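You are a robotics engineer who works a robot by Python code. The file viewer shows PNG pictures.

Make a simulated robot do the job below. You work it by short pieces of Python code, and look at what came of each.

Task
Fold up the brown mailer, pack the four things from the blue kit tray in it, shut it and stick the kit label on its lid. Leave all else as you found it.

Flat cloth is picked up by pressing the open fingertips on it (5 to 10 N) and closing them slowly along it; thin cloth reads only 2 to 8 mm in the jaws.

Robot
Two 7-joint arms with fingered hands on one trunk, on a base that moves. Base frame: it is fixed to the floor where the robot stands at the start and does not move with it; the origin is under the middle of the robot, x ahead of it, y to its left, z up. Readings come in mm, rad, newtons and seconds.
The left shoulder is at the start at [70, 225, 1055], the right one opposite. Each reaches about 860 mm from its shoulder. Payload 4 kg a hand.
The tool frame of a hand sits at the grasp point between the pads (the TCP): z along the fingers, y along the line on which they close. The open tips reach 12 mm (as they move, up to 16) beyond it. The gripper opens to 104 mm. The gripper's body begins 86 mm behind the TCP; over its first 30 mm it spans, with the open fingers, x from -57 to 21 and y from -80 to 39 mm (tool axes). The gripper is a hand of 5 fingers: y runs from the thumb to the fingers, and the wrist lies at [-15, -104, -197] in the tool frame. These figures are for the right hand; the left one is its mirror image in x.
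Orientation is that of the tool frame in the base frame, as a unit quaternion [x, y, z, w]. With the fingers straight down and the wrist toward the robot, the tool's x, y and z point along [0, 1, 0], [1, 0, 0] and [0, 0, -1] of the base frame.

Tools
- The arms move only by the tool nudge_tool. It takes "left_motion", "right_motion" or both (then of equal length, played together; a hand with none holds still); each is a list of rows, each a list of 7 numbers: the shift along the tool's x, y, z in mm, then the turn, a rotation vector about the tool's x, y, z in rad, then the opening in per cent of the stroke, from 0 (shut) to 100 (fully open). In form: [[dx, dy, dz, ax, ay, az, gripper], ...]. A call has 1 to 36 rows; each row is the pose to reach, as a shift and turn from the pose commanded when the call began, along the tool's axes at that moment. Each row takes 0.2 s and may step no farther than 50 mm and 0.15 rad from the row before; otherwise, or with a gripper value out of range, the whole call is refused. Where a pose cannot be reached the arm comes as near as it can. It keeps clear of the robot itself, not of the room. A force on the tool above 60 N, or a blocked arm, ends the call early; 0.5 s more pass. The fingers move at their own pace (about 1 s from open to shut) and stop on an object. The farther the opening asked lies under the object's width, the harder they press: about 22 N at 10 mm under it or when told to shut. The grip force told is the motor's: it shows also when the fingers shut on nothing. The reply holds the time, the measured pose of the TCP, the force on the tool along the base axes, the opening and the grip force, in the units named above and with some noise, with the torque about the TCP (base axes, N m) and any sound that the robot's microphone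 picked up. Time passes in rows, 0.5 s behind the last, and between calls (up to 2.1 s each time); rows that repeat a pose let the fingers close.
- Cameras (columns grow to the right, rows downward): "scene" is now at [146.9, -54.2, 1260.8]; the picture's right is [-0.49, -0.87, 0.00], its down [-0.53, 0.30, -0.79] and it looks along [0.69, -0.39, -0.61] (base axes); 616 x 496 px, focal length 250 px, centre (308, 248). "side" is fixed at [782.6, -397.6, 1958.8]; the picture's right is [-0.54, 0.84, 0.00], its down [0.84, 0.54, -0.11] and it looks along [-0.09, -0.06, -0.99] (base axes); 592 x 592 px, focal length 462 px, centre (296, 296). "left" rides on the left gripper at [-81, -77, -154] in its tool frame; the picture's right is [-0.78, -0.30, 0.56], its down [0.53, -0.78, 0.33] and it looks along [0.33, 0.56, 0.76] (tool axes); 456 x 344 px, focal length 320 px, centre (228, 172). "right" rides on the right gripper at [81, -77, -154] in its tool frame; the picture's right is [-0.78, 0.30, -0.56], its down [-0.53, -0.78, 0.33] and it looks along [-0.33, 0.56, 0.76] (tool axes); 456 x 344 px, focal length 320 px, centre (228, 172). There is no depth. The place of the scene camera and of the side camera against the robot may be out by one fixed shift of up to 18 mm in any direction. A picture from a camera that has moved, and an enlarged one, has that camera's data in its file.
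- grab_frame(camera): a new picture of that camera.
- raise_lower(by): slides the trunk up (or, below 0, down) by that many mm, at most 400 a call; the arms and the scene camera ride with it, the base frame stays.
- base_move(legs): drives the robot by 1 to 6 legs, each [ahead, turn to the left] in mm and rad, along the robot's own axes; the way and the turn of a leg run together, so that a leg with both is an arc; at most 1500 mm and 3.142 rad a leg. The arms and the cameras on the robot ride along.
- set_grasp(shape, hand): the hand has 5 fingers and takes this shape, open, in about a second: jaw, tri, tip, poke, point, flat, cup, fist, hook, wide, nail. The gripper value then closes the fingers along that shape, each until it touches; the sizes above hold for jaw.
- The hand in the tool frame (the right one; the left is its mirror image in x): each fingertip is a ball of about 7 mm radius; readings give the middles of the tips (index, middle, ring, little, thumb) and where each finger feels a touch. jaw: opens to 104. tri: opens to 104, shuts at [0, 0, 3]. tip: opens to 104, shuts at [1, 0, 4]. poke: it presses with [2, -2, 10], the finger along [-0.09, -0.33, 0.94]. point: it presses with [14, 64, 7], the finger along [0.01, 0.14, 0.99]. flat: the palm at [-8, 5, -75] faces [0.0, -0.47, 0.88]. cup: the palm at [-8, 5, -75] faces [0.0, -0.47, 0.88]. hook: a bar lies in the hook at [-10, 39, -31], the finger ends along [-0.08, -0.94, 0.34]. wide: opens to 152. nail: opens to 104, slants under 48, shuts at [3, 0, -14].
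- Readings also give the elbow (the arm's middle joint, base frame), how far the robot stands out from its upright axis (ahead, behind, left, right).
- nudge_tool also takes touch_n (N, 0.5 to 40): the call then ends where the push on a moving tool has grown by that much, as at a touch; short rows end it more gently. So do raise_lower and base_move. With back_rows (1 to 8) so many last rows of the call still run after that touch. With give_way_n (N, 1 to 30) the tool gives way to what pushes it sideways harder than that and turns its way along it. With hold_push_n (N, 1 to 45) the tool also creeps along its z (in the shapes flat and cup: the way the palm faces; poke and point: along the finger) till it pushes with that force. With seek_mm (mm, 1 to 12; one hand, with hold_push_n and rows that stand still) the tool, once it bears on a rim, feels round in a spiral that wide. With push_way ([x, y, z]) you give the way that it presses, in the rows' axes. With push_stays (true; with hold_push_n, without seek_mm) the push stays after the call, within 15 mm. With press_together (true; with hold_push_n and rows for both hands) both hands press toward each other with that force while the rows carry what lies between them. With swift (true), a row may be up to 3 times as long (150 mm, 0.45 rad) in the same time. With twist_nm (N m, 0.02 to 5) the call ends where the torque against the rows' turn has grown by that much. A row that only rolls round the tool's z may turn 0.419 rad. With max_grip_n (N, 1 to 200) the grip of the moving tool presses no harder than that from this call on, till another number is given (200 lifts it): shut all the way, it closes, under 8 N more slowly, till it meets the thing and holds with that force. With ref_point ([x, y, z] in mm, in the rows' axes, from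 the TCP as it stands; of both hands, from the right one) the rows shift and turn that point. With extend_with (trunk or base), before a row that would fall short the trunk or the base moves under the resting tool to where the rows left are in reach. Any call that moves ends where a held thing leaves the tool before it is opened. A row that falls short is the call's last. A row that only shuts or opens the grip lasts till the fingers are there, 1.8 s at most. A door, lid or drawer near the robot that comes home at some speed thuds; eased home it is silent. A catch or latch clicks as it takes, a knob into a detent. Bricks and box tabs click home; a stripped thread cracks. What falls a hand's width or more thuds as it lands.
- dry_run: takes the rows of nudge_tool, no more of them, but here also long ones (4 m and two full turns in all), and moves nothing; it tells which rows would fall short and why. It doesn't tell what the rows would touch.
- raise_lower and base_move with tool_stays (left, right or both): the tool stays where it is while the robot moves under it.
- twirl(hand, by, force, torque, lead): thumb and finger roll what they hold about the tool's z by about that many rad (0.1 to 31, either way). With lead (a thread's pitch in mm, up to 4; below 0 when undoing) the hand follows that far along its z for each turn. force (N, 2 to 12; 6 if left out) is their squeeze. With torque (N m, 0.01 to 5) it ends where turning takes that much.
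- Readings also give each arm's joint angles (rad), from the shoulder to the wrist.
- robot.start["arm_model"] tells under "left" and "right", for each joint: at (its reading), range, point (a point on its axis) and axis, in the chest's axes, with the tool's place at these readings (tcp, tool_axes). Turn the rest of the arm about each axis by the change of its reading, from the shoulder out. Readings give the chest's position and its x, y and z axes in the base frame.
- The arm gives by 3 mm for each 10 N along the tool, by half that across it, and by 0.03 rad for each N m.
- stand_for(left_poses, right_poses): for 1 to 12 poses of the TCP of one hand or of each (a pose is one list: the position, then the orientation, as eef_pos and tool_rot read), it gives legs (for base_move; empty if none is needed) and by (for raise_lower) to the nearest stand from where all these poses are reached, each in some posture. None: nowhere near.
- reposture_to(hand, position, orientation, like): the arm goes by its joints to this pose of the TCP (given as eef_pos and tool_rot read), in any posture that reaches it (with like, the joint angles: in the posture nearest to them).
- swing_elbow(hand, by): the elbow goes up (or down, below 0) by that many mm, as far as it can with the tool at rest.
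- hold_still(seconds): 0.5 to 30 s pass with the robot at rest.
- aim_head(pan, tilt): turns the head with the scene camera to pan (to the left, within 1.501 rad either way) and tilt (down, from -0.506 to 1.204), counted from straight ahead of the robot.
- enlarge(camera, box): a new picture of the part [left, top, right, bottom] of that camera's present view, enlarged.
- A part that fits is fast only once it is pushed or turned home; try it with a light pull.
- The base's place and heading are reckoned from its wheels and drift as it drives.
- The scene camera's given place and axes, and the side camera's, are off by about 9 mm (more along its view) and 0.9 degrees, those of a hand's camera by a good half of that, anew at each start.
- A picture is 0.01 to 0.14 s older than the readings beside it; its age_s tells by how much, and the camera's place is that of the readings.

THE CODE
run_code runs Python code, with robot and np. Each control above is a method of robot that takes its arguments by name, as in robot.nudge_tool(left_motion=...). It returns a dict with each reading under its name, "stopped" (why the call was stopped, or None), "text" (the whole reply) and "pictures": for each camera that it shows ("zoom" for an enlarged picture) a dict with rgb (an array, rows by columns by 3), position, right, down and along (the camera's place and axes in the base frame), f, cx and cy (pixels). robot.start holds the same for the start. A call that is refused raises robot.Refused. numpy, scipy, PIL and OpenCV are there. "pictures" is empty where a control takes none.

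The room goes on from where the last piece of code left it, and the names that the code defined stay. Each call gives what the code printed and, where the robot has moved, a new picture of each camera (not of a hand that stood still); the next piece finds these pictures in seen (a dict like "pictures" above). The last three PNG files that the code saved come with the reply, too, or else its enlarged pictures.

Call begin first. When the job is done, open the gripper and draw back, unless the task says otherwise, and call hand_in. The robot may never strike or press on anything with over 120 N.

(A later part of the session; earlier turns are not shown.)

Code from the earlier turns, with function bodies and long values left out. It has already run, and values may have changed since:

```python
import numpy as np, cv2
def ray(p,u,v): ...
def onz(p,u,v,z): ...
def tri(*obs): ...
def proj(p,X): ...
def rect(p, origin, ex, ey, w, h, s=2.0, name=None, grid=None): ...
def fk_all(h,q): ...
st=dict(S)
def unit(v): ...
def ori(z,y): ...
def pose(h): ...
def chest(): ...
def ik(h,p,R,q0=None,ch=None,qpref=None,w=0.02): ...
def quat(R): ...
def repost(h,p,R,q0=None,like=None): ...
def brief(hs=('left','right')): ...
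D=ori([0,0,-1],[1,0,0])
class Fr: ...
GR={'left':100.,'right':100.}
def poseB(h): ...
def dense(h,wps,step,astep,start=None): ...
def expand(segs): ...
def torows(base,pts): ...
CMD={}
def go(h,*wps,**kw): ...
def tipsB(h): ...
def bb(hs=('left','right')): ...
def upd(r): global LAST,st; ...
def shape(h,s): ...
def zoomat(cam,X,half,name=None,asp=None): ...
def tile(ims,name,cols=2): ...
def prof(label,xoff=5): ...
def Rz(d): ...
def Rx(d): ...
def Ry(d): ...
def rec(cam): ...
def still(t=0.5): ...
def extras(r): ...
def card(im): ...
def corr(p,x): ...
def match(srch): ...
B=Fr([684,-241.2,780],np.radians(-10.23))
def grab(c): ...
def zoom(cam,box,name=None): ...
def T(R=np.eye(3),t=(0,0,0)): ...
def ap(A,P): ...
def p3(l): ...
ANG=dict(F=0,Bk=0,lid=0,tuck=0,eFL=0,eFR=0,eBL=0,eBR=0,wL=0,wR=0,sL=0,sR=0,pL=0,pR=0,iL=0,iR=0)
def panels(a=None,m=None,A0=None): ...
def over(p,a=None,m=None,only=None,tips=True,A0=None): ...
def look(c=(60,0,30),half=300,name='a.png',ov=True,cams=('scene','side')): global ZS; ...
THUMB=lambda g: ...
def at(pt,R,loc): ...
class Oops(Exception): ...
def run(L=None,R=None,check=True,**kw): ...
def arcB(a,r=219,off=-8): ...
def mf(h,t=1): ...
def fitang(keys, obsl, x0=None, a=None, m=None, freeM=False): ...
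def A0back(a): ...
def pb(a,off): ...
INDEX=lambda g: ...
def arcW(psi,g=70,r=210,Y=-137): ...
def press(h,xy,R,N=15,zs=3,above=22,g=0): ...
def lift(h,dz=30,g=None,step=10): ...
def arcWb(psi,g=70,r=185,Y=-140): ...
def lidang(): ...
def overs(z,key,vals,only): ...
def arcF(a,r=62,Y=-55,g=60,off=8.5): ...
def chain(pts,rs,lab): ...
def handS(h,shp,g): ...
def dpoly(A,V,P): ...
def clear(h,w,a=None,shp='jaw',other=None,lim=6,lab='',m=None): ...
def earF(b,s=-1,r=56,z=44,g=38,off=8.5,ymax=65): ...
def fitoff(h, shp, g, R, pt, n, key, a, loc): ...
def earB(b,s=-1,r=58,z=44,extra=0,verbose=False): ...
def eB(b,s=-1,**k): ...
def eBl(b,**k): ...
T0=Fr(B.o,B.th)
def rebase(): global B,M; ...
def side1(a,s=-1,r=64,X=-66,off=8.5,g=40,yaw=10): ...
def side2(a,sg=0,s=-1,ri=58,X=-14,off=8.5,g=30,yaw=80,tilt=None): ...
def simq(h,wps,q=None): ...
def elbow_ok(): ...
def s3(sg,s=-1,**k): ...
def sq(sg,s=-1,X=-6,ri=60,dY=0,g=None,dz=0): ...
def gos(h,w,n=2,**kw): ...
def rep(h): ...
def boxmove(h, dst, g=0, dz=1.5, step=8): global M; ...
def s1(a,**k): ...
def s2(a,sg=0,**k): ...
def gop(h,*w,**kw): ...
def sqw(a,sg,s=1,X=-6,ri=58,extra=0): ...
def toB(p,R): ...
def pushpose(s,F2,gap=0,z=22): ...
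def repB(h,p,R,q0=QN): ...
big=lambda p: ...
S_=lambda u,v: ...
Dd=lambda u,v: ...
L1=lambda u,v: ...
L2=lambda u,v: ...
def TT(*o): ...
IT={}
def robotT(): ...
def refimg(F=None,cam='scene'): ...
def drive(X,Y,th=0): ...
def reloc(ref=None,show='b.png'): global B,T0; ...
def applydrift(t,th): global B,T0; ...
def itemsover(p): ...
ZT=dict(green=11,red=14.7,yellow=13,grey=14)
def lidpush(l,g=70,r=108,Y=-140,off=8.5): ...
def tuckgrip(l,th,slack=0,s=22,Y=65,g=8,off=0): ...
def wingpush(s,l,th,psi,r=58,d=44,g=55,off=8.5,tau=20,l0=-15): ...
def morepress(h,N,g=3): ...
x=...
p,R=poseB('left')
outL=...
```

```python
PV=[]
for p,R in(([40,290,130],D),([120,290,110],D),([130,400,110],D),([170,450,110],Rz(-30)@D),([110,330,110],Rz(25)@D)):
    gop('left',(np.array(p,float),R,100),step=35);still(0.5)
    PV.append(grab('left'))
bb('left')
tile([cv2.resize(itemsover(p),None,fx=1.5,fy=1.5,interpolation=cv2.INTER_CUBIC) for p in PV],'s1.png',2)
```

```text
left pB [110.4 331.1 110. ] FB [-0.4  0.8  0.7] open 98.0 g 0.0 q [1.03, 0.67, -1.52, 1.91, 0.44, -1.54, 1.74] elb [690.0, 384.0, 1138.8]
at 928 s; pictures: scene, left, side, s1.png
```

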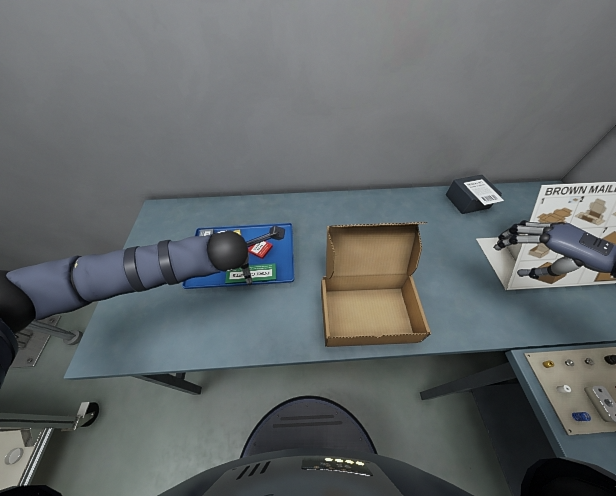

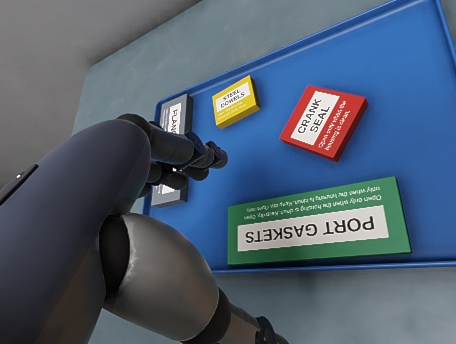

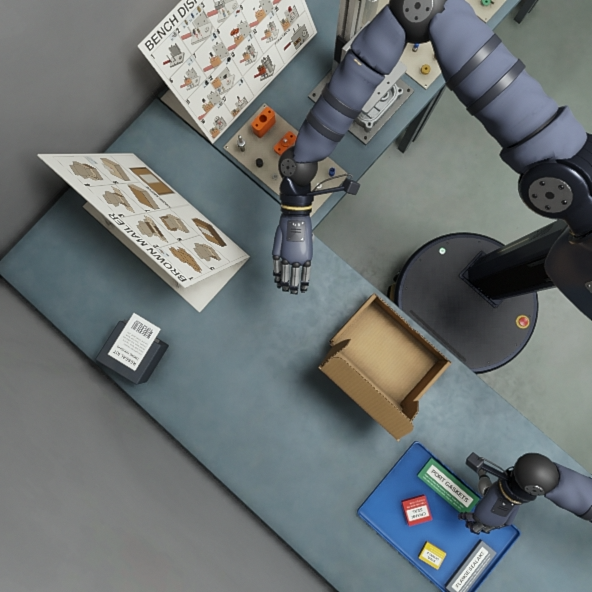

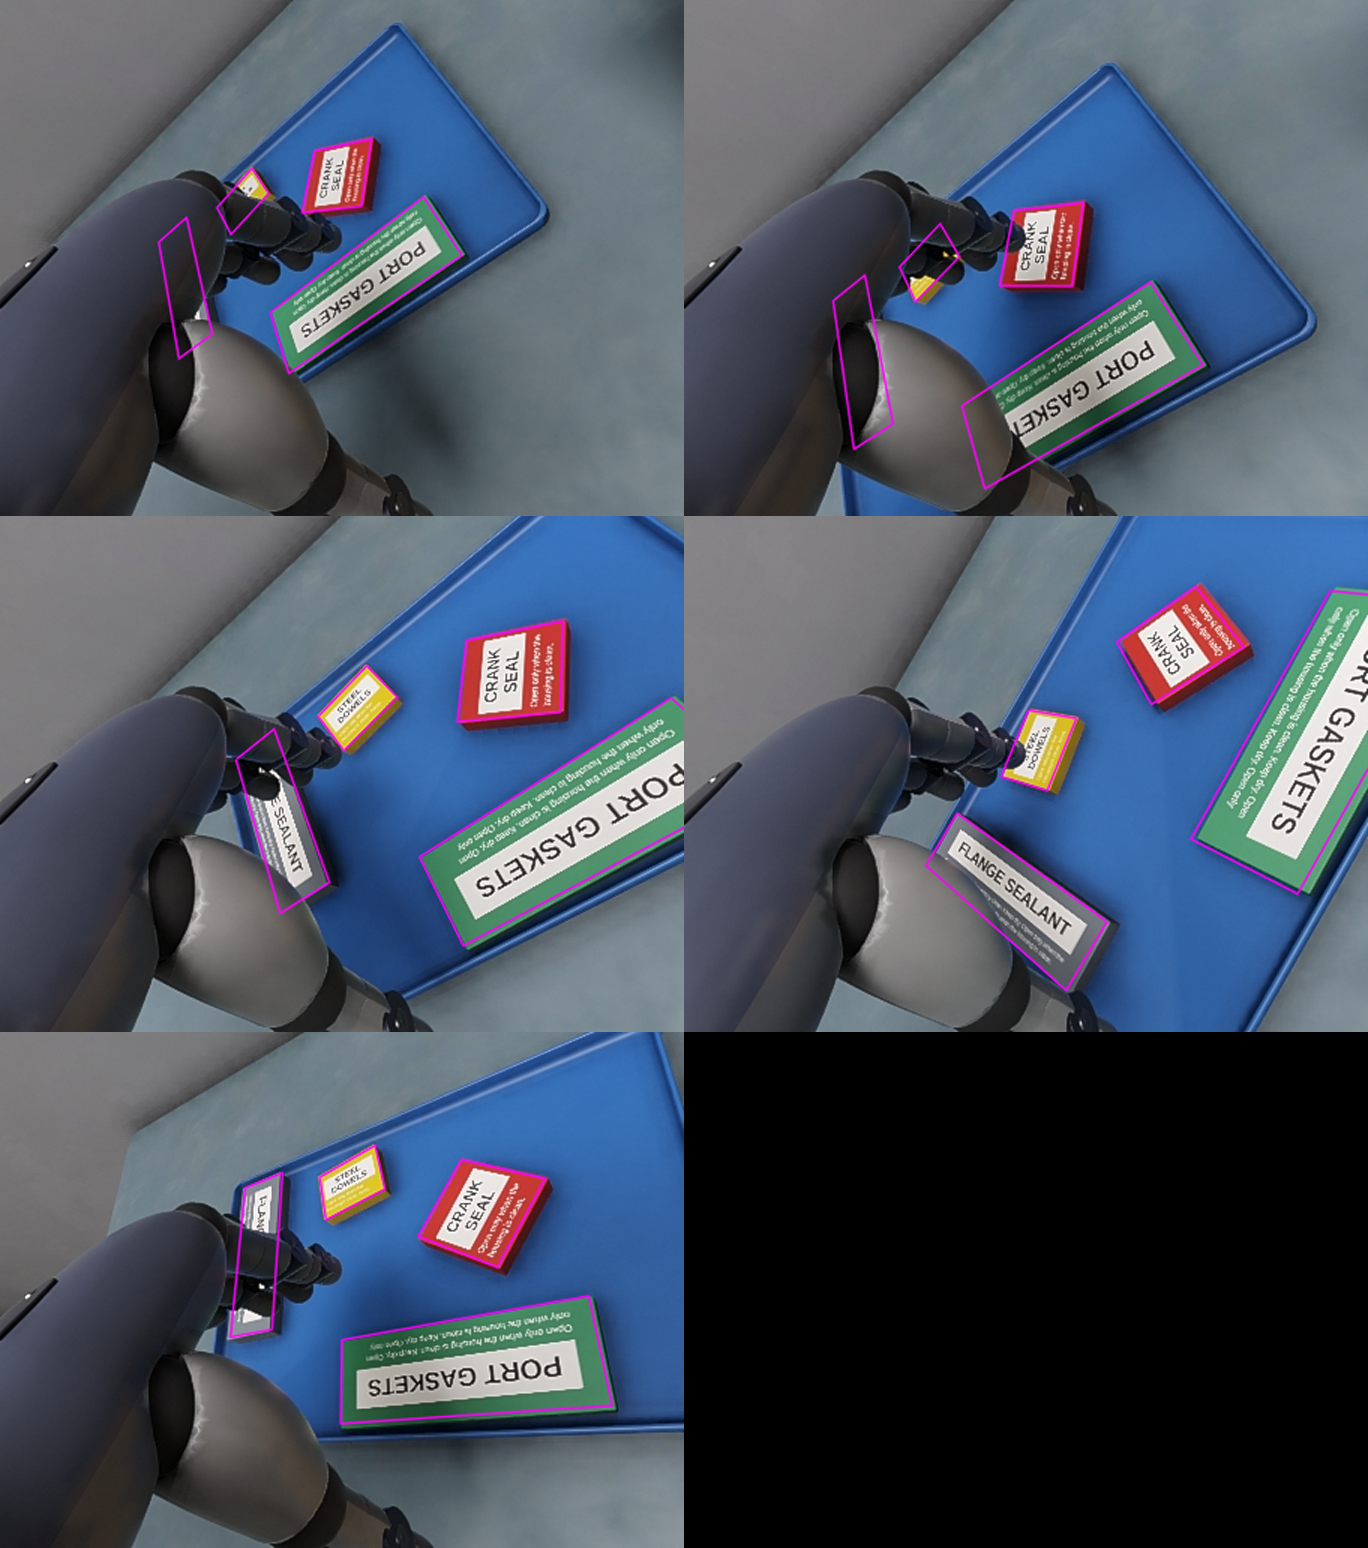

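```python
def TB(p): return B.l(T0.w(p))
def ctr(k): return np.mean(IT[k],0)
shape('left','tri');print(st['left_fingertips'])
c=TB(ctr('red'));Rr=B.R.T@T0.R@Rz(-32)@D
gop('left',(np.array([c[0],c[1],70]),Rr,78),step=30)
gop('left',(np.array([c[0],c[1],34]),Rr,76),step=15);still(0.5)
bb('left');print(st['left_fingertips'])
p=grab('left');tile([cv2.resize(itemsover(p),None,fx=2,fy=2,interpolation=cv2.INTER_CUBIC)],'s2.png',1)
print(T0.l(B.w(tipsB('left'))))
```

```text
[[-7.7, 57.1, 3.7], [9.8, 59.2, 4.8], [25.4, -8.7, -49.6], [36.5, -9.2, -55.6], [-0.2, -59.3, 1.6]]
left pB [234.1 307.9  34.5] FB [ 0.2 -0.3  1.3] open 81.0 g 0.0 q [1.16, 0.52, -1.72, 1.18, 1.12, -0.49, 0.34] elb [716.0, 336.5, 1151.0]
[[-8.4, 46.7, 4.3], [9.1, 47.2, 4.3], [25.2, -7.0, -53.6], [37.7, -7.9, -62.0], [-0.2, -48.2, 3.0]]
[[270.2 299.   30.1]
 [279.9 313.6  30.2]
 [242.4 355.8  88.2]
 [248.3 366.8  96.6]
 [194.1 356.2  31.5]]
at 935 s; pictures: scene, left, side, s2.png
```

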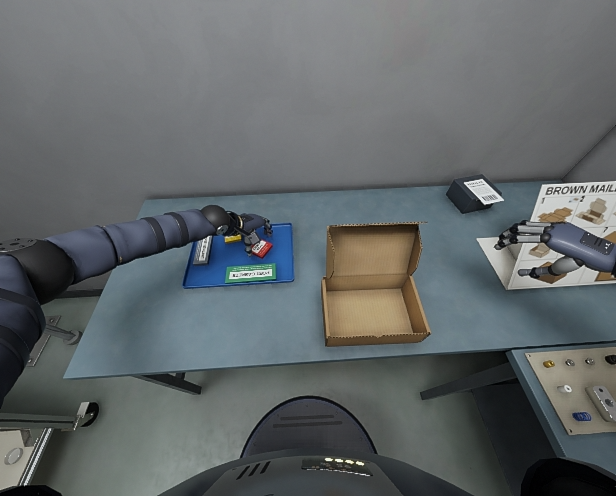

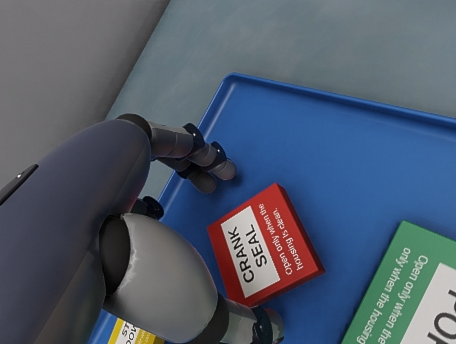

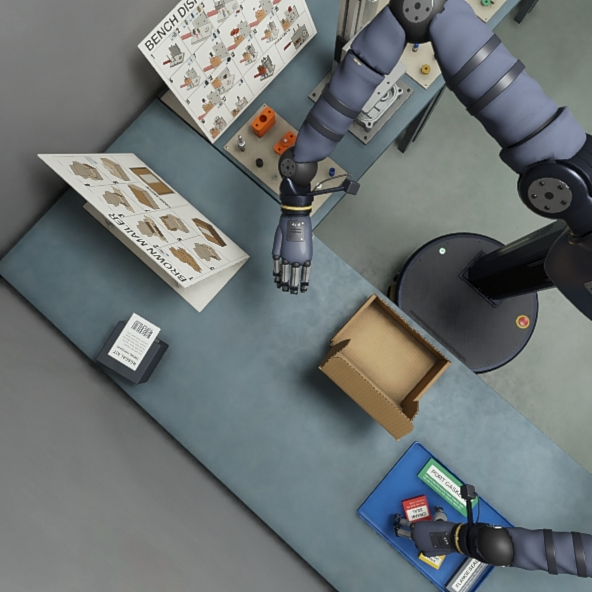

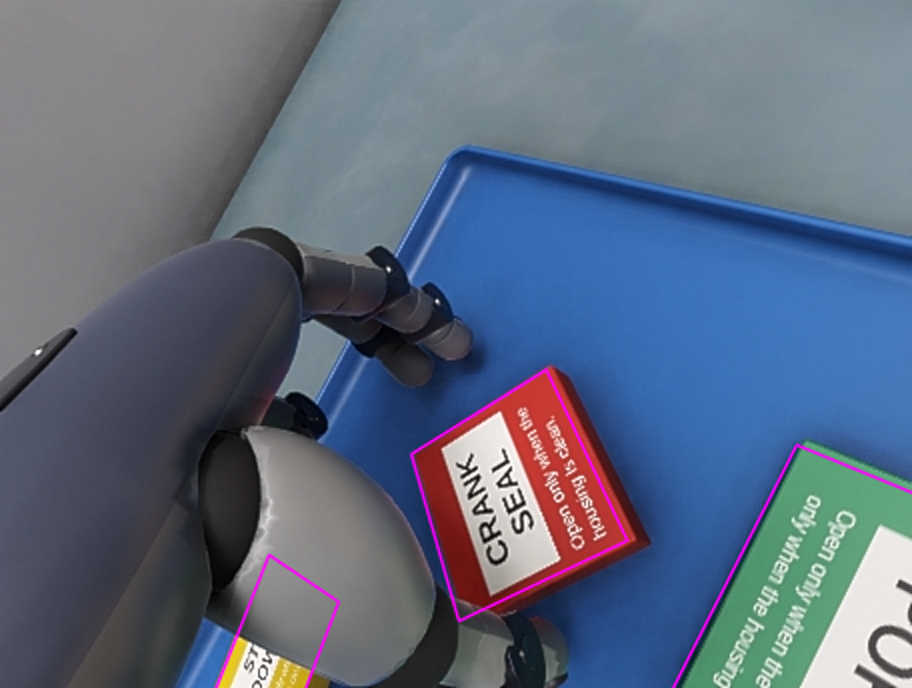

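```python
def grip(h,N=10,g=0,n=1):
    r=upd(robot.nudge_tool(**{h+'_motion':[[0,0,0,0,0,0,g]]*n},max_grip_n=N));extras(r);GR[h]=float(g);rep(h);return r
def down(h,z,N=2.0,step=3,g=None):
    p,R=CMD[h] if h in CMD else poseB(h)
    r=go(h,([p[0],p[1],z],R,GR[h] if g is None else g),touch_n=N,step=step,cmd=True);rep(h);return r
down('left',8)
p,R=poseB('left');F=mf('left',0.5);print(F)
go('left',(p+[0,0,0.5],R,GR['left']));rep('left')
grip('left',10,g=25)
still(0.6);rep('left');print(st['left_fingertips'])
go('left',(poseB('left')[0]+[0,0,25],R,25),step=6);print(mf('left',0.7));rep('left')
```

```text
>> stopped in row 8 (left hand): the force on the tool changed by as much as was asked; the commanded pose now lies on the row's line, as far along as the tool got
[233.6 307.5  15.6] F [ 0.7 -0.4 -0.6] T [-0.02, -0.08, -0.04] 81.0 0.0 [None, [11.8, 48.0, 11.7], None, None, None]
[ 0.1 -0.2  0.9]
[233.5 307.5  15.6] F [0.1 0.6 0.8] T [0.0, -0.01, 0.01] 81.0 0.0 [None, [12.8, 48.3, 11.6], None, None, None]
[233.2 307.6  15.7] F [-0.1 -0.   0.4] T [-0.01, 0.01, 0.01] 53.5 10.5 [[-8.3, 27.0, 4.0], [8.3, 26.1, 4.3], None, None, [0.0, -30.9, 2.5]]
[233.5 307.4  16.1] F [0.1 0.  0.3] T [-0.0, 0.02, -0.03] 52.1 9.9 [[-7.1, 26.6, 3.2], [8.3, 25.9, 3.7], None, None, [0.3, -31.5, 2.4]]
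[[-7.6, 31.0, 3.7], [8.5, 30.8, 3.5], [24.2, -6.9, -62.0], [35.7, -7.4, -66.8], [0.0, -37.2, 2.6]]
[-0.2  0.1 -0.5]
[233.6 309.1  42.9] F [-0.5  0.4 -1. ] T [-0.04, 0.03, -0.03] 51.1 10.1 [[-9.2, 26.0, 3.8], [7.6, 25.9, 4.0], None, None, [0.5, -32.0, 3.7]]
at 942 s; pictures: scene, left, side
```

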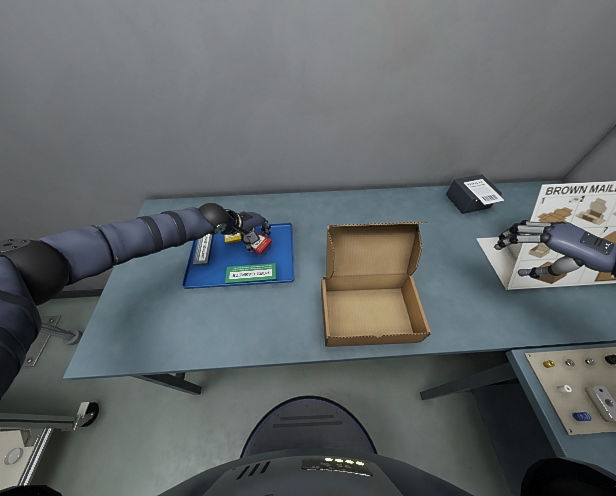

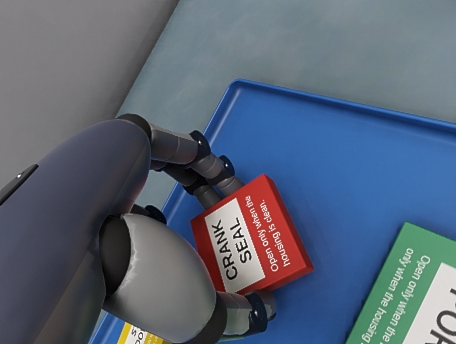

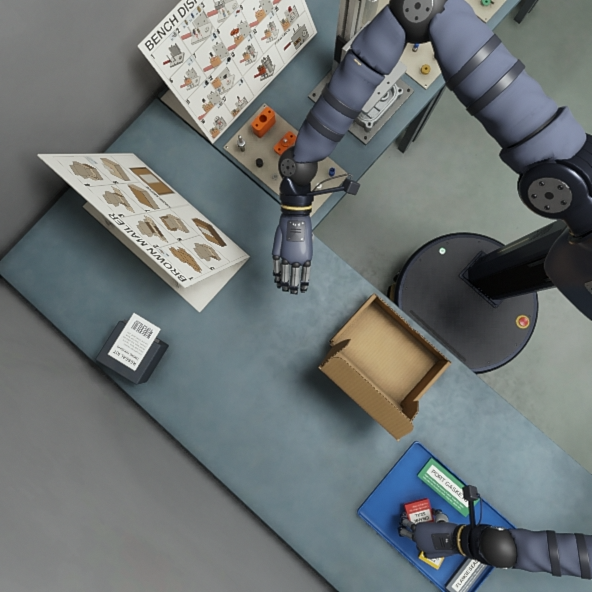

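```python
Rp=Rz(-8)@D
path=[(np.array([200,300,110.]),Rz(-28)@D,25),(np.array([-30,215,130.]),Rz(-20)@D,25),(np.array([-45,90,130.]),Rz(-15)@D,25),(np.array([-30,-20,125.]),Rp,25),(np.array([-3,-40,115.]),Rp,25)]
dn=[(np.array([-3,-40,70.]),Rp,25),(np.array([-3,-40,30.]),Rp,25)]
for w in path+dn: clear('left',(w[0],w[1],62),lim=14,lab=str(w[0]))
go('left',*path,*dn,dry=True)
go('left',*path,step=25);rep('left')
look(c=(20,0,80),half=220,name='s3.png',ov=True)
```

```text
[200. 300. 110.] 
[-30. 215. 130.] 
[-45.  90. 130.] 
[-30. -20. 125.] 
[ -3. -40. 115.] 
[ -3. -40.  70.] 
[ -3. -40.  30.] 
  dry: every row is in reach
[ -2.6 -42.4 113.3] F [-0.2  0.3 -0.4] T [0.02, 0.01, 0.02] 51.1 10.2 [[-7.4, 25.8, 3.9], [8.4, 25.8, 4.8], None, None, [-0.2, -31.6, 2.4]]
at 948 s; pictures: scene, left, side, s3.png
```

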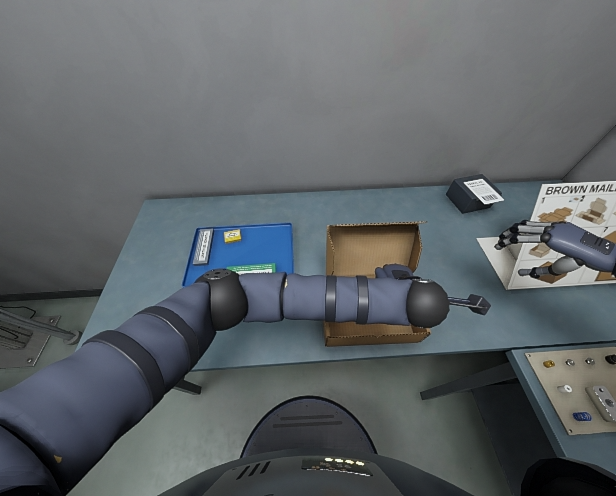

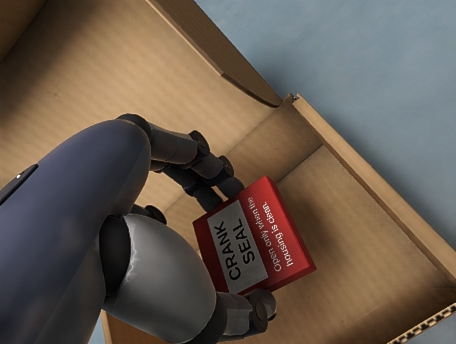

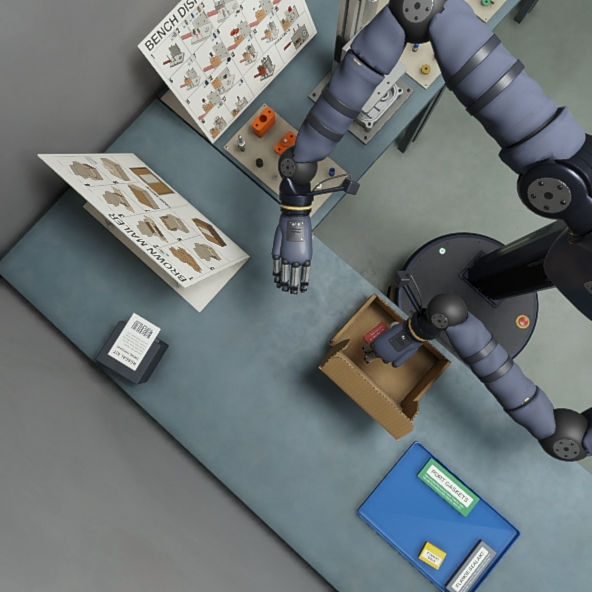

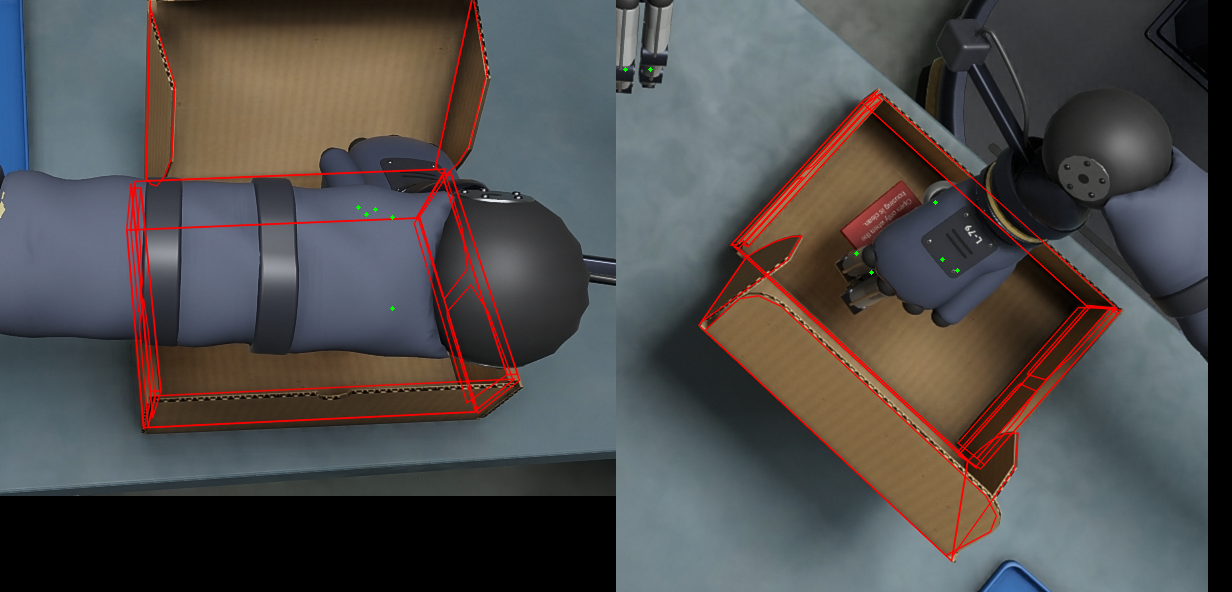

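```python
go('left',(np.array([-3,-40,70.]),Rp,25),(np.array([-3,-40,30.]),Rp,25),step=12,cmd=True);rep('left')
down('left',8,N=1.8)
print(mf('left',0.5))
p,R=poseB('left')
gos('left',(p,R,64),n=3);rep('left')
go('left',(p+[0,0,30],R,64),(p+[0,0,100],R,64),step=12);rep('left')
go('left',(np.array([-45,90,135.]),Rz(-15)@D,64),(np.array([-30,215,130.]),Rz(-15)@D,64),step=30)
look(c=(20,0,50),half=200,name='s4.png',ov=False)
```

```text
[ -2.3 -41.9  27.8] F [-0.1  0.3 -0.9] T [0.01, 0.0, 0.01] 51.1 10.2 [[-8.6, 24.9, 3.9], [9.0, 25.9, 3.7], None, None, [-0.1, -31.7, 3.2]]
Traceback (most recent call last):
  File "code134", line 2, in <module>
    down('left',8,N=1.8)
    ~~~~^^^^^^^^^^^^^^^^
  File "code132", line 5, in down
    r=go(h,([p[0],p[1],z],R,GR[h] if g is None else g),touch_n=N,step=step,cmd=True);rep(h);return r
  File "code12", line 53, in go
    def go(h,*wps,**kw): return run(**{('L' if h=='left' else 'R'):list(wps)},**kw)
                                ~~~^^^^^^^^^^^^^^^^^^^^^^^^^^^^^^^^^^^^^^^^^^^^^^^^
  File "code22", line 10, in run
    if 'every row is in reach' not in d['text']: raise Oops('dry: '+d['text'])
                                                 ^^^^^^^^^^^^^^^^^^^^^^^^^^^^^
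Oops: dry: left hand would fall short: row 3, 4, 5, 6, 7, 8 (row 3: the arm would meet the robot's body; short by 5.0 mm and 0.0 rad; the last pose is in reach with the trunk moved by -50.0 mm; with extend_with the robot looks for a place from which the rows are in reach)
left fingertips at the last pose, as now bent (base frame): [[707.0, -269.0, 782.0], [712.0, -253.0, 782.0], [683.0, -227.0, 852.0], [685.0, -215.0, 856.0], [644.0, -241.0, 783.0]]
at 950 s; pictures: scene, left, side
```

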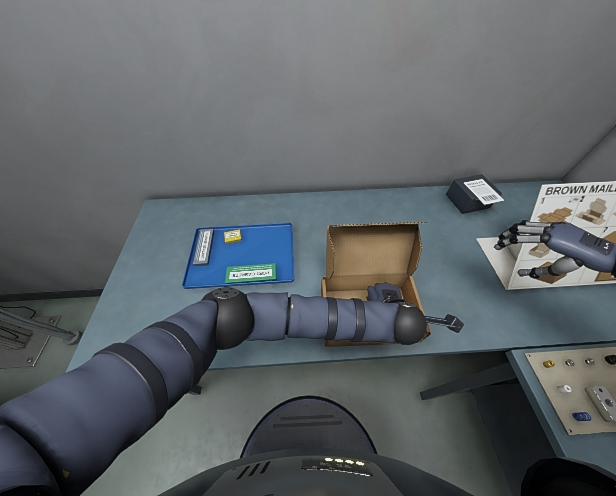

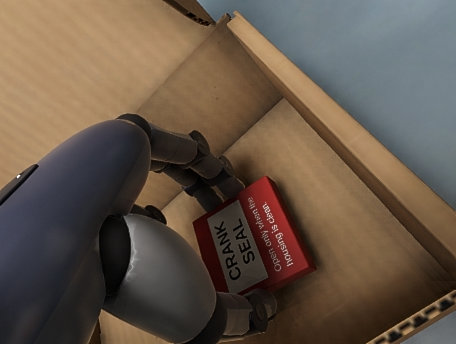

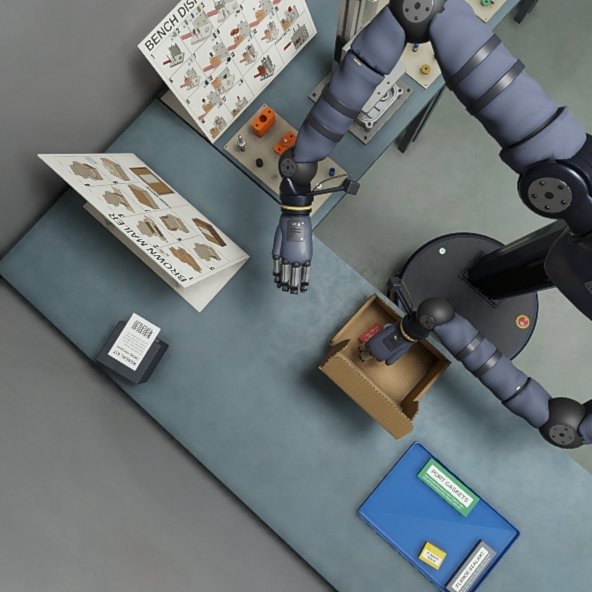

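```python
go('left',(np.array([-3,-38,45.]),Rp,25),step=10)
r=upd(robot.raise_lower(by=-70,tool_stays='both'));extras(r);CMD.clear();bb()
go('left',(np.array([-3,-38,28.]),Rp,25),step=10);rep('left')
down('left',8,N=1.8)
print(mf('left',0.5))
```

```text
left pB [ -3.5 -37.7  46.4] FB [-0.6  0.3 -0.2] open 51.6 g 10.0 q [0.9, -0.24, -1.57, 1.48, 0.25, -1.62, 1.49] elb [653.1, 101.8, 1008.2]
    left_touch [[-8.8, 26.4, 3.7], [8.4, 25.6, 3.8], None, None, [1.2, -32.5, 3.4]]
right pB [  23.7 -270.3  230.1] FB [ 0.3 -0.4  0.4] open 57.9 g 0.1 q [0.35, 1.98, -0.93, 1.84, 0.24, 0.66, 1.19] elb [272.2, -505.5, 1314.4]
[ -2.2 -37.4  26.5] F [-0.4 -0.4 -0.3] T [0.0, 0.03, -0.02] 51.9 10.0 [[-9.7, 25.4, 3.9], [7.5, 26.4, 4.4], None, None, [-0.5, -32.0, 3.3]]
  >> stopped in row 5 (left hand): the force on the tool changed by as much as was asked; the commanded pose now lies on the row's line, as far along as the tool got
[ -2.8 -38.   18.3] F [0.4 1.  1.3] T [-0.02, -0.02, 0.05] 51.6 10.3 [[-8.3, 25.3, 4.5], [7.2, 26.5, 3.9], None, None, [-1.2, -32.0, 2.7]]
[-0.1  0.4  0.5]
at 955 s; pictures: scene, left, side
```

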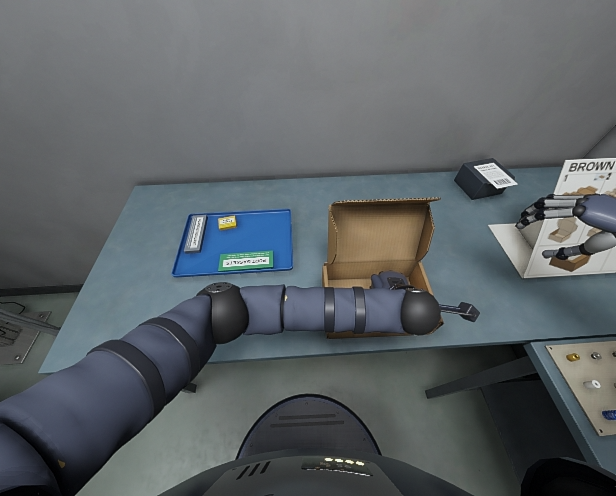

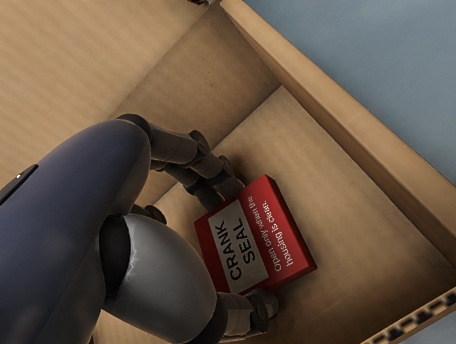

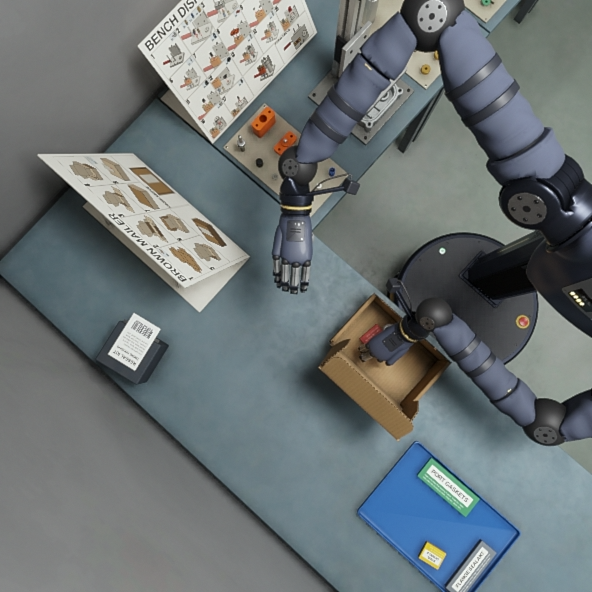

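```python
p,R=poseB('left')
go('left',(p+[0,0,-1.5],R,25));print(mf('left',0.5));rep('left')
p,R=CMD['left']
grip('left',10,g=63);rep('left')
go('left',(p+[0,0,30],R,63),(p+[0,0,100],R,63),step=12);rep('left')
go('left',(np.array([-45,90,135.]),Rz(-15)@D,63),(np.array([-30,215,130.]),Rz(-15)@D,63),step=30)
c=TB(ctr('yellow'));Ry_=B.R.T@T0.R@Rz(12.5)@D
go('left',(np.array([120,300,120.]),D,63),(np.array([c[0],c[1],70]),Ry_,60),(np.array([c[0],c[1],36]),Ry_,60),step=30);still(0.5)
bb('left');print(T0.l(B.w(tipsB('left'))))
p=grab('left');tile([cv2.resize(itemsover(p),None,fx=1.4,fy=1.4,interpolation=cv2.INTER_CUBIC),zoomat('scene',(0,0,30),170)['rgb']],'s5.png',2)
```

```text
[0.  0.8 2.5]
[ -2.8 -38.   17.9] F [0.  0.9 1.5] T [-0.01, -0.04, -0.02] 51.6 9.2 [[-8.1, 25.9, 4.8], [7.7, 26.1, 3.9], None, None, [-1.1, -32.0, 3.8]]
[ -3.2 -38.   15.9] F [ 0.   0.5 -0.5] T [-0.02, -0.0, 0.04] 65.6 0.0 None
[ -3.2 -38.   15.9] F [ 0.   0.5 -0.5] T [-0.02, -0.0, 0.04] 65.6 0.0 None
[ -3.2 -38.4 116.3] F [-1.3 -0.3  0.2] T [-0.02, -0.0, -0.02] 65.6 0.1 None
left pB [285.3 403.1  34.5] FB [0.2 0.7 1.1] open 61.6 g 0.2 q [1.13, 0.57, -1.42, 1.2, 0.68, -0.97, 1.09] elb [711.0, 353.5, 1083.2]
[[325.7 425.4  30.6]
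 [320.7 442.9  30.5]
 [273.4 449.9  88.5]
 [270.8 459.4  95. ]
 [248.1 417.8  31.4]]
at 967 s; pictures: scene, left, side, s5.png
```

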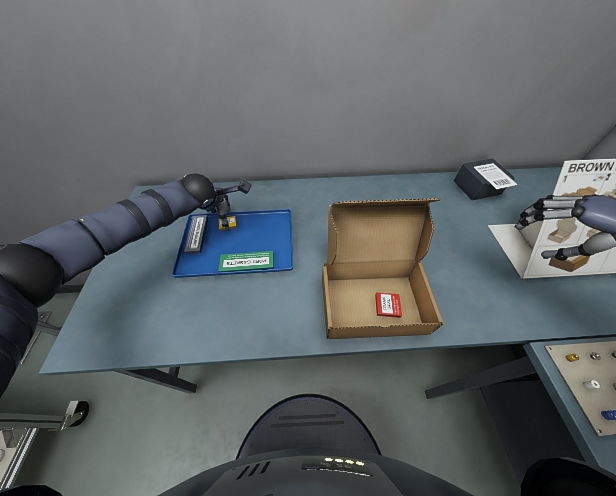

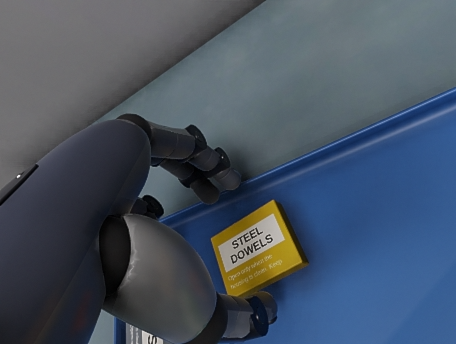

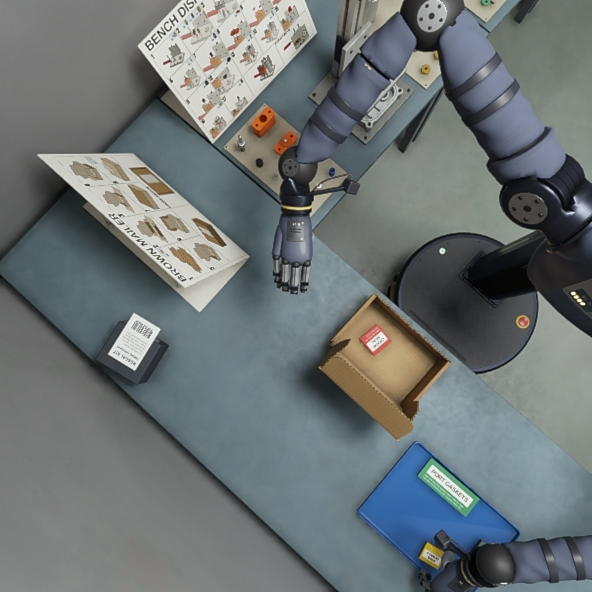

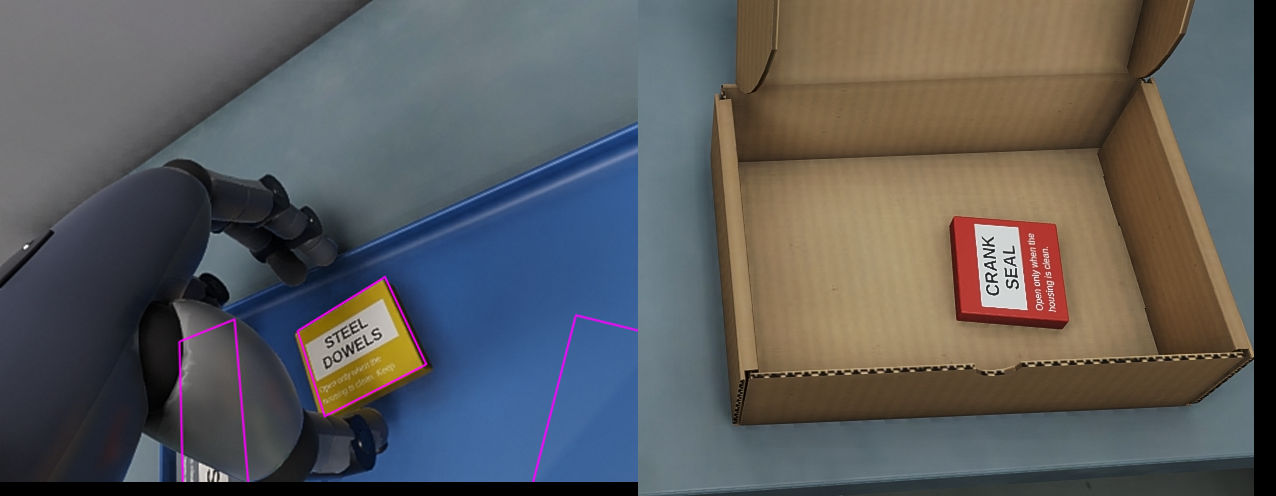

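```python
go('left',(np.array([c[0]-1.0,c[1],30]),Ry_,52),(np.array([c[0]-1.0,c[1],30]),Ry_,52),step=10);still(0.5);rep('left');print(T0.l(B.w(tipsB('left'))))
down('left',8)
p,R=poseB('left')
if p[2]<17.5:
    go('left',(p+[0,0,0.3],R,GR['left']))
    grip('left',10,g=12);still(0.6);rep('left')
    go('left',(poseB('left')[0]+[0,0,30],R,12),step=6);print(mf('left',0.7));rep('left')
```

```text
[284.4 405.5  30.8] F [-0.1  0.6 -0.9] T [-0.02, 0.01, 0.07] 53.6 0.1 None
[[320.4 427.2  25.8]
 [316.5 444.   26.8]
 [273.6 450.7  86. ]
 [269.6 461.2  92.9]
 [250.4 420.7  28.2]]
  >> stopped in row 6 (left hand): the force on the tool changed by as much as was asked; the commanded pose now lies on the row's line, as far along as the tool got
[284.6 404.3  18.8] F [-2.2  0.1  0.4] T [-0.02, 0.02, -0.01] 53.8 0.0 [[-12.6, 40.5, 5.0], None, None, None, None]
at 970 s; pictures: scene, left, side
```

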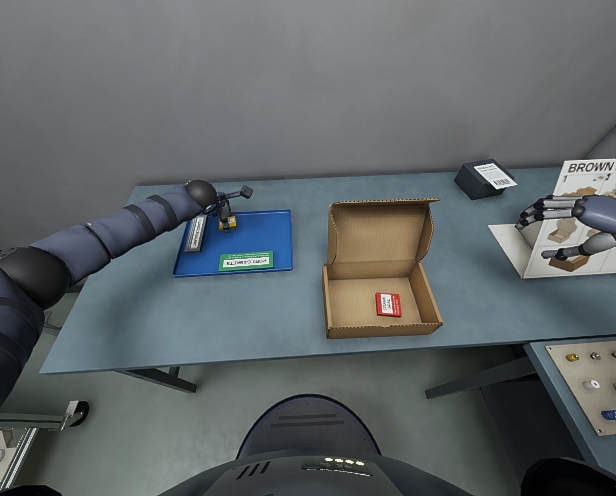

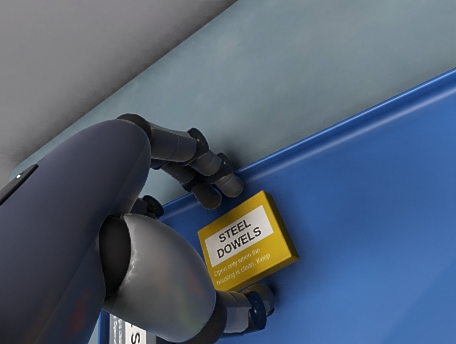

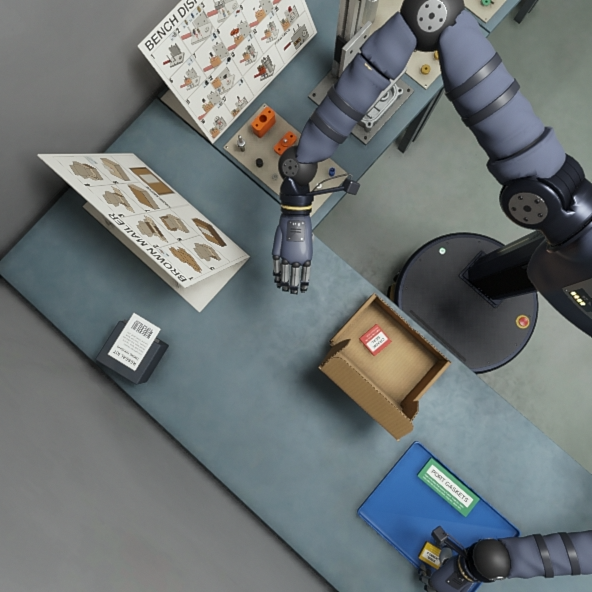

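```python
p,R=poseB('left')
go('left',(p+[-4,0,0],Ry_,52),step=2);rep('left')
down('left',8,step=2)
p,R=poseB('left')
if p[2]<17.5:
    go('left',(p+[0,0,0.3],R,GR['left']))
    grip('left',10,g=12);still(0.6);rep('left')
    go('left',(poseB('left')[0]+[-3,0,30],R,12),step=6);print(mf('left',0.7));rep('left')
```

```text
[280.6 405.3  19.7] F [-0.2  0.1 -0.7] T [0.02, -0.04, -0.01] 54.5 0.1 None
  >> stopped in row 4 (left hand): the force on the tool changed by as much as was asked; the commanded pose now lies on the row's line, as far along as the tool got
[280.9 404.6  16.6] F [-1.1  0.4  1.2] T [0.02, -0.03, 0.05] 54.7 0.1 [None, [13.4, 32.5, 12.3], None, None, None]
[281.  404.8  16.6] F [-0.2 -0.   0.2] T [0.06, -0.03, -0.02] 37.4 9.9 [[-8.6, 19.8, 4.7], [9.3, 20.1, 5.4], None, None, [0.0, -21.8, 2.9]]
[281.  404.9  16.6] F [ 0.5 -0.2  0.2] T [0.03, -0.01, 0.02] 37.2 9.9 [[-9.0, 20.4, 4.3], [9.3, 21.5, 5.6], None, None, [0.8, -21.9, 3.1]]
[-0.2 -0.2 -0.3]
[277.6 404.2  46.2] F [ 0.1  0.8 -0.5] T [0.02, 0.03, -0.04] 37.3 10.2 [[-9.1, 19.8, 4.1], [8.4, 20.5, 4.3], None, None, [0.0, -21.6, 3.2]]
at 977 s; pictures: scene, left, side
```

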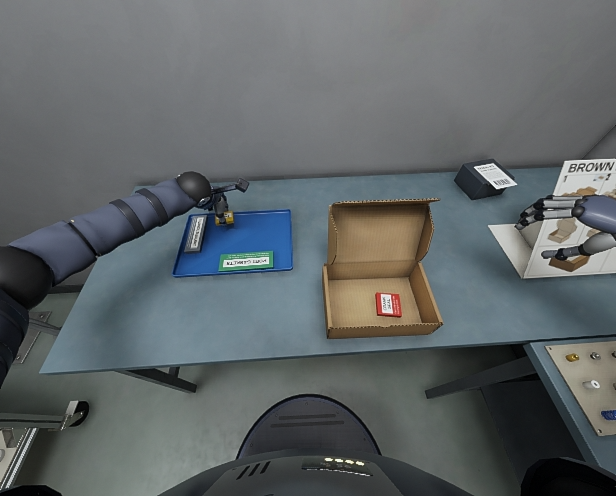

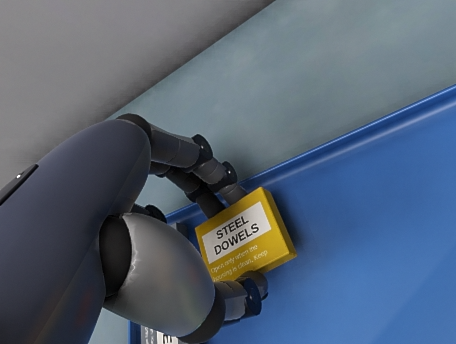

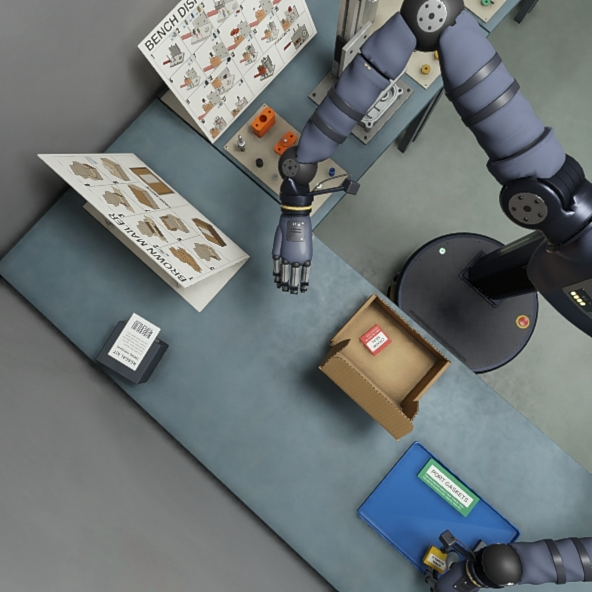

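```python
Rp=Rz(-3)@D;g=12
path=[(np.array([200,340,110.]),D,g),(np.array([-30,215,130.]),Rz(-15)@D,g),(np.array([-45,90,130.]),Rz(-10)@D,g),(np.array([-25,35,125.]),Rp,g),(np.array([-4,33,100.]),Rp,g)]
dn=[(np.array([-4,33,70.]),Rp,g),(np.array([-4,33,30.]),Rp,g)]
for w in path+dn: clear('left',(w[0],w[1],50),lim=14,lab=str(w[0]))
go('left',*path,step=25);go('left',*dn,step=12,cmd=True);rep('left')
down('left',8,N=1.8)
p,R=poseB('left')
assert p[2]<21
go('left',(p+[0,0,-1.0],R,g));print(mf('left',0.5))
p,R=CMD['left']
grip('left',10,g=50)
go('left',(p+[0,0,30],R,50),(p+[0,0,85],R,50),step=12);rep('left')
go('left',(np.array([-45,90,135.]),Rz(-15)@D,50),(np.array([-20,215,130.]),Rz(-10)@D,80),(np.array([90,400,80.]),D,100),step=30);still(0.5)
PV.append(grab('left'))
tile([cv2.resize(itemsover(PV[-1]),None,fx=1.4,fy=1.4,interpolation=cv2.INTER_CUBIC),zoomat('scene',(0,0,30),170)['rgb']],'s6.png',2)
```

```text
[200. 340. 110.] 
[-30. 215. 130.] 
[-45.  90. 130.] 
[-25.  35. 125.] 
[ -4.  33. 100.] 
[-4. 33. 70.] 
[-4. 33. 30.] 
[-2.1 34.4 29.3] F [-0.1 -0.3 -0.2] T [-0.0, 0.02, -0.01] 35.1 9.9 [[-8.1, 19.8, 4.0], [8.6, 20.5, 3.7], None, None, [0.9, -21.5, 2.6]]
  >> stopped in row 7 (left hand): the force on the tool changed by as much as was asked; the commanded pose now lies on the row's line, as far along as the tool got
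[-3.8 33.2 14.4] F [-0.9 -0.1  0.2] T [-0.02, 0.03, 0.01] 35.7 9.9 [[-8.3, 20.5, 4.1], [6.6, 20.5, 4.6], None, None, [0.6, -21.4, 3.4]]
[ 0.3 -0.2  0.5]
[-4.  32.9 14.1] F [-0.5  0.   2.8] T [-0.02, 0.02, -0.03] 53.0 0.2 [[-12.6, 34.5, 11.9], [13.1, 32.5, 11.9], None, None, [-4.2, -39.2, 12.7]]
[-4.7 34.  98.8] F [ 0.5 -0.7  0. ] T [-0.0, 0.02, 0.0] 52.9 0.1 None
at 996 s; pictures: scene, left, side, s6.png
```

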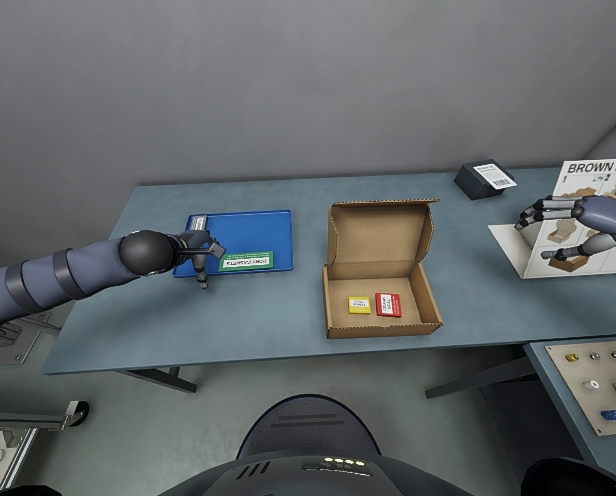

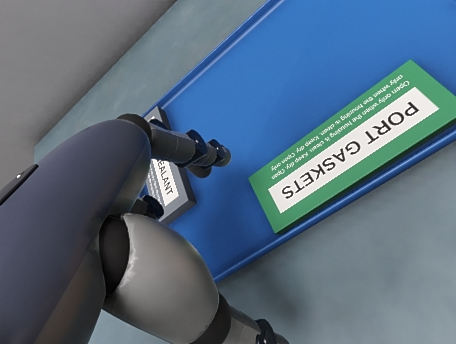

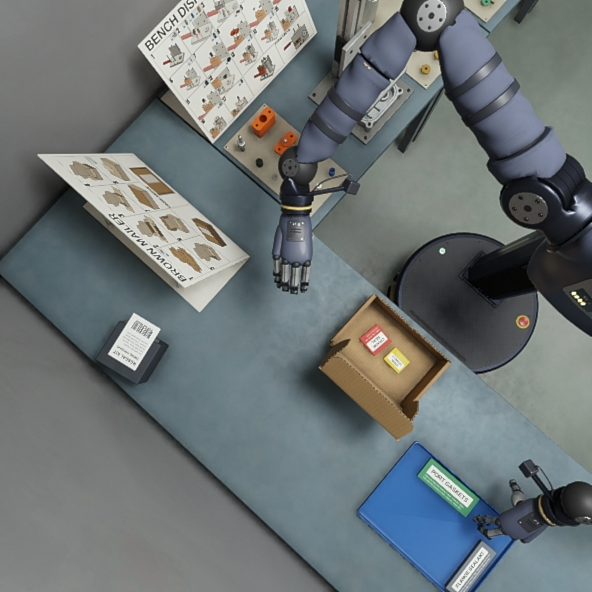

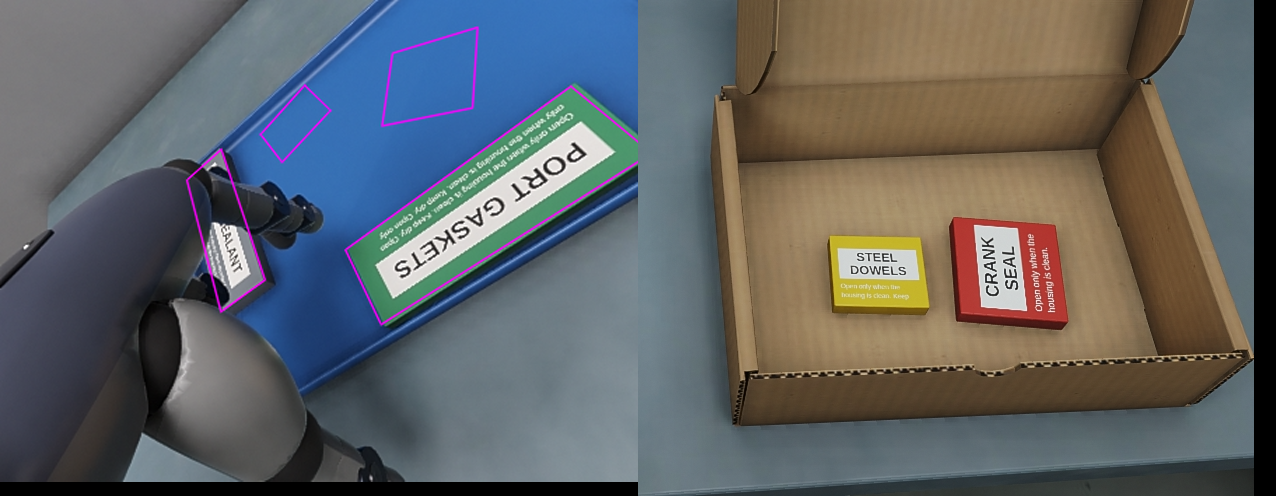

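```python
gop('left',(np.array([110,480,75.]),Rz(-10)@D,100),step=30);still(0.5);p1=grab('left')
gop('left',(np.array([150,560,75.]),Rz(-25)@D,100),step=30);still(0.5);p2=grab('left')
bb('left')
def topview(p,x0,x1,y0,y1,z,s=3.0):
    im=rect(p,T0.w([x1,y1,z]),T0.R@[0,-1,0],T0.R@[-1,0,0],y1-y0,x1-x0,s=s)
    im=np.ascontiguousarray(im)
    for x in range(int(np.ceil(x0/20))*20,int(x1),20):
        v=int((x1-x)*s);cv2.line(im,(0,v),(10,v),(255,255,0),1);cv2.putText(im,str(x),(12,v+4),0,0.35,(255,255,0),1)
    for y in range(int(np.ceil(y0/20))*20,int(y1),20):
        u=int((y1-y)*s);cv2.line(im,(u,0),(u,10),(255,255,0),1);cv2.putText(im,str(y),(u-10,22),0,0.35,(255,255,0),1)
    return im
tile([topview(p,90,345,380,575,14) for p in (p1,p2)],'s7.png',2)
```

```text
left pB [150.1 558.7  75.5] FB [-0.2 -0.4 -0.4] open 96.7 g 0.2 q [1.11, 1.23, -1.44, 1.57, 1.5, -0.62, -0.14] elb [593.2, 517.2, 1152.1]
at 1002 s; pictures: scene, left, side, s7.png
```

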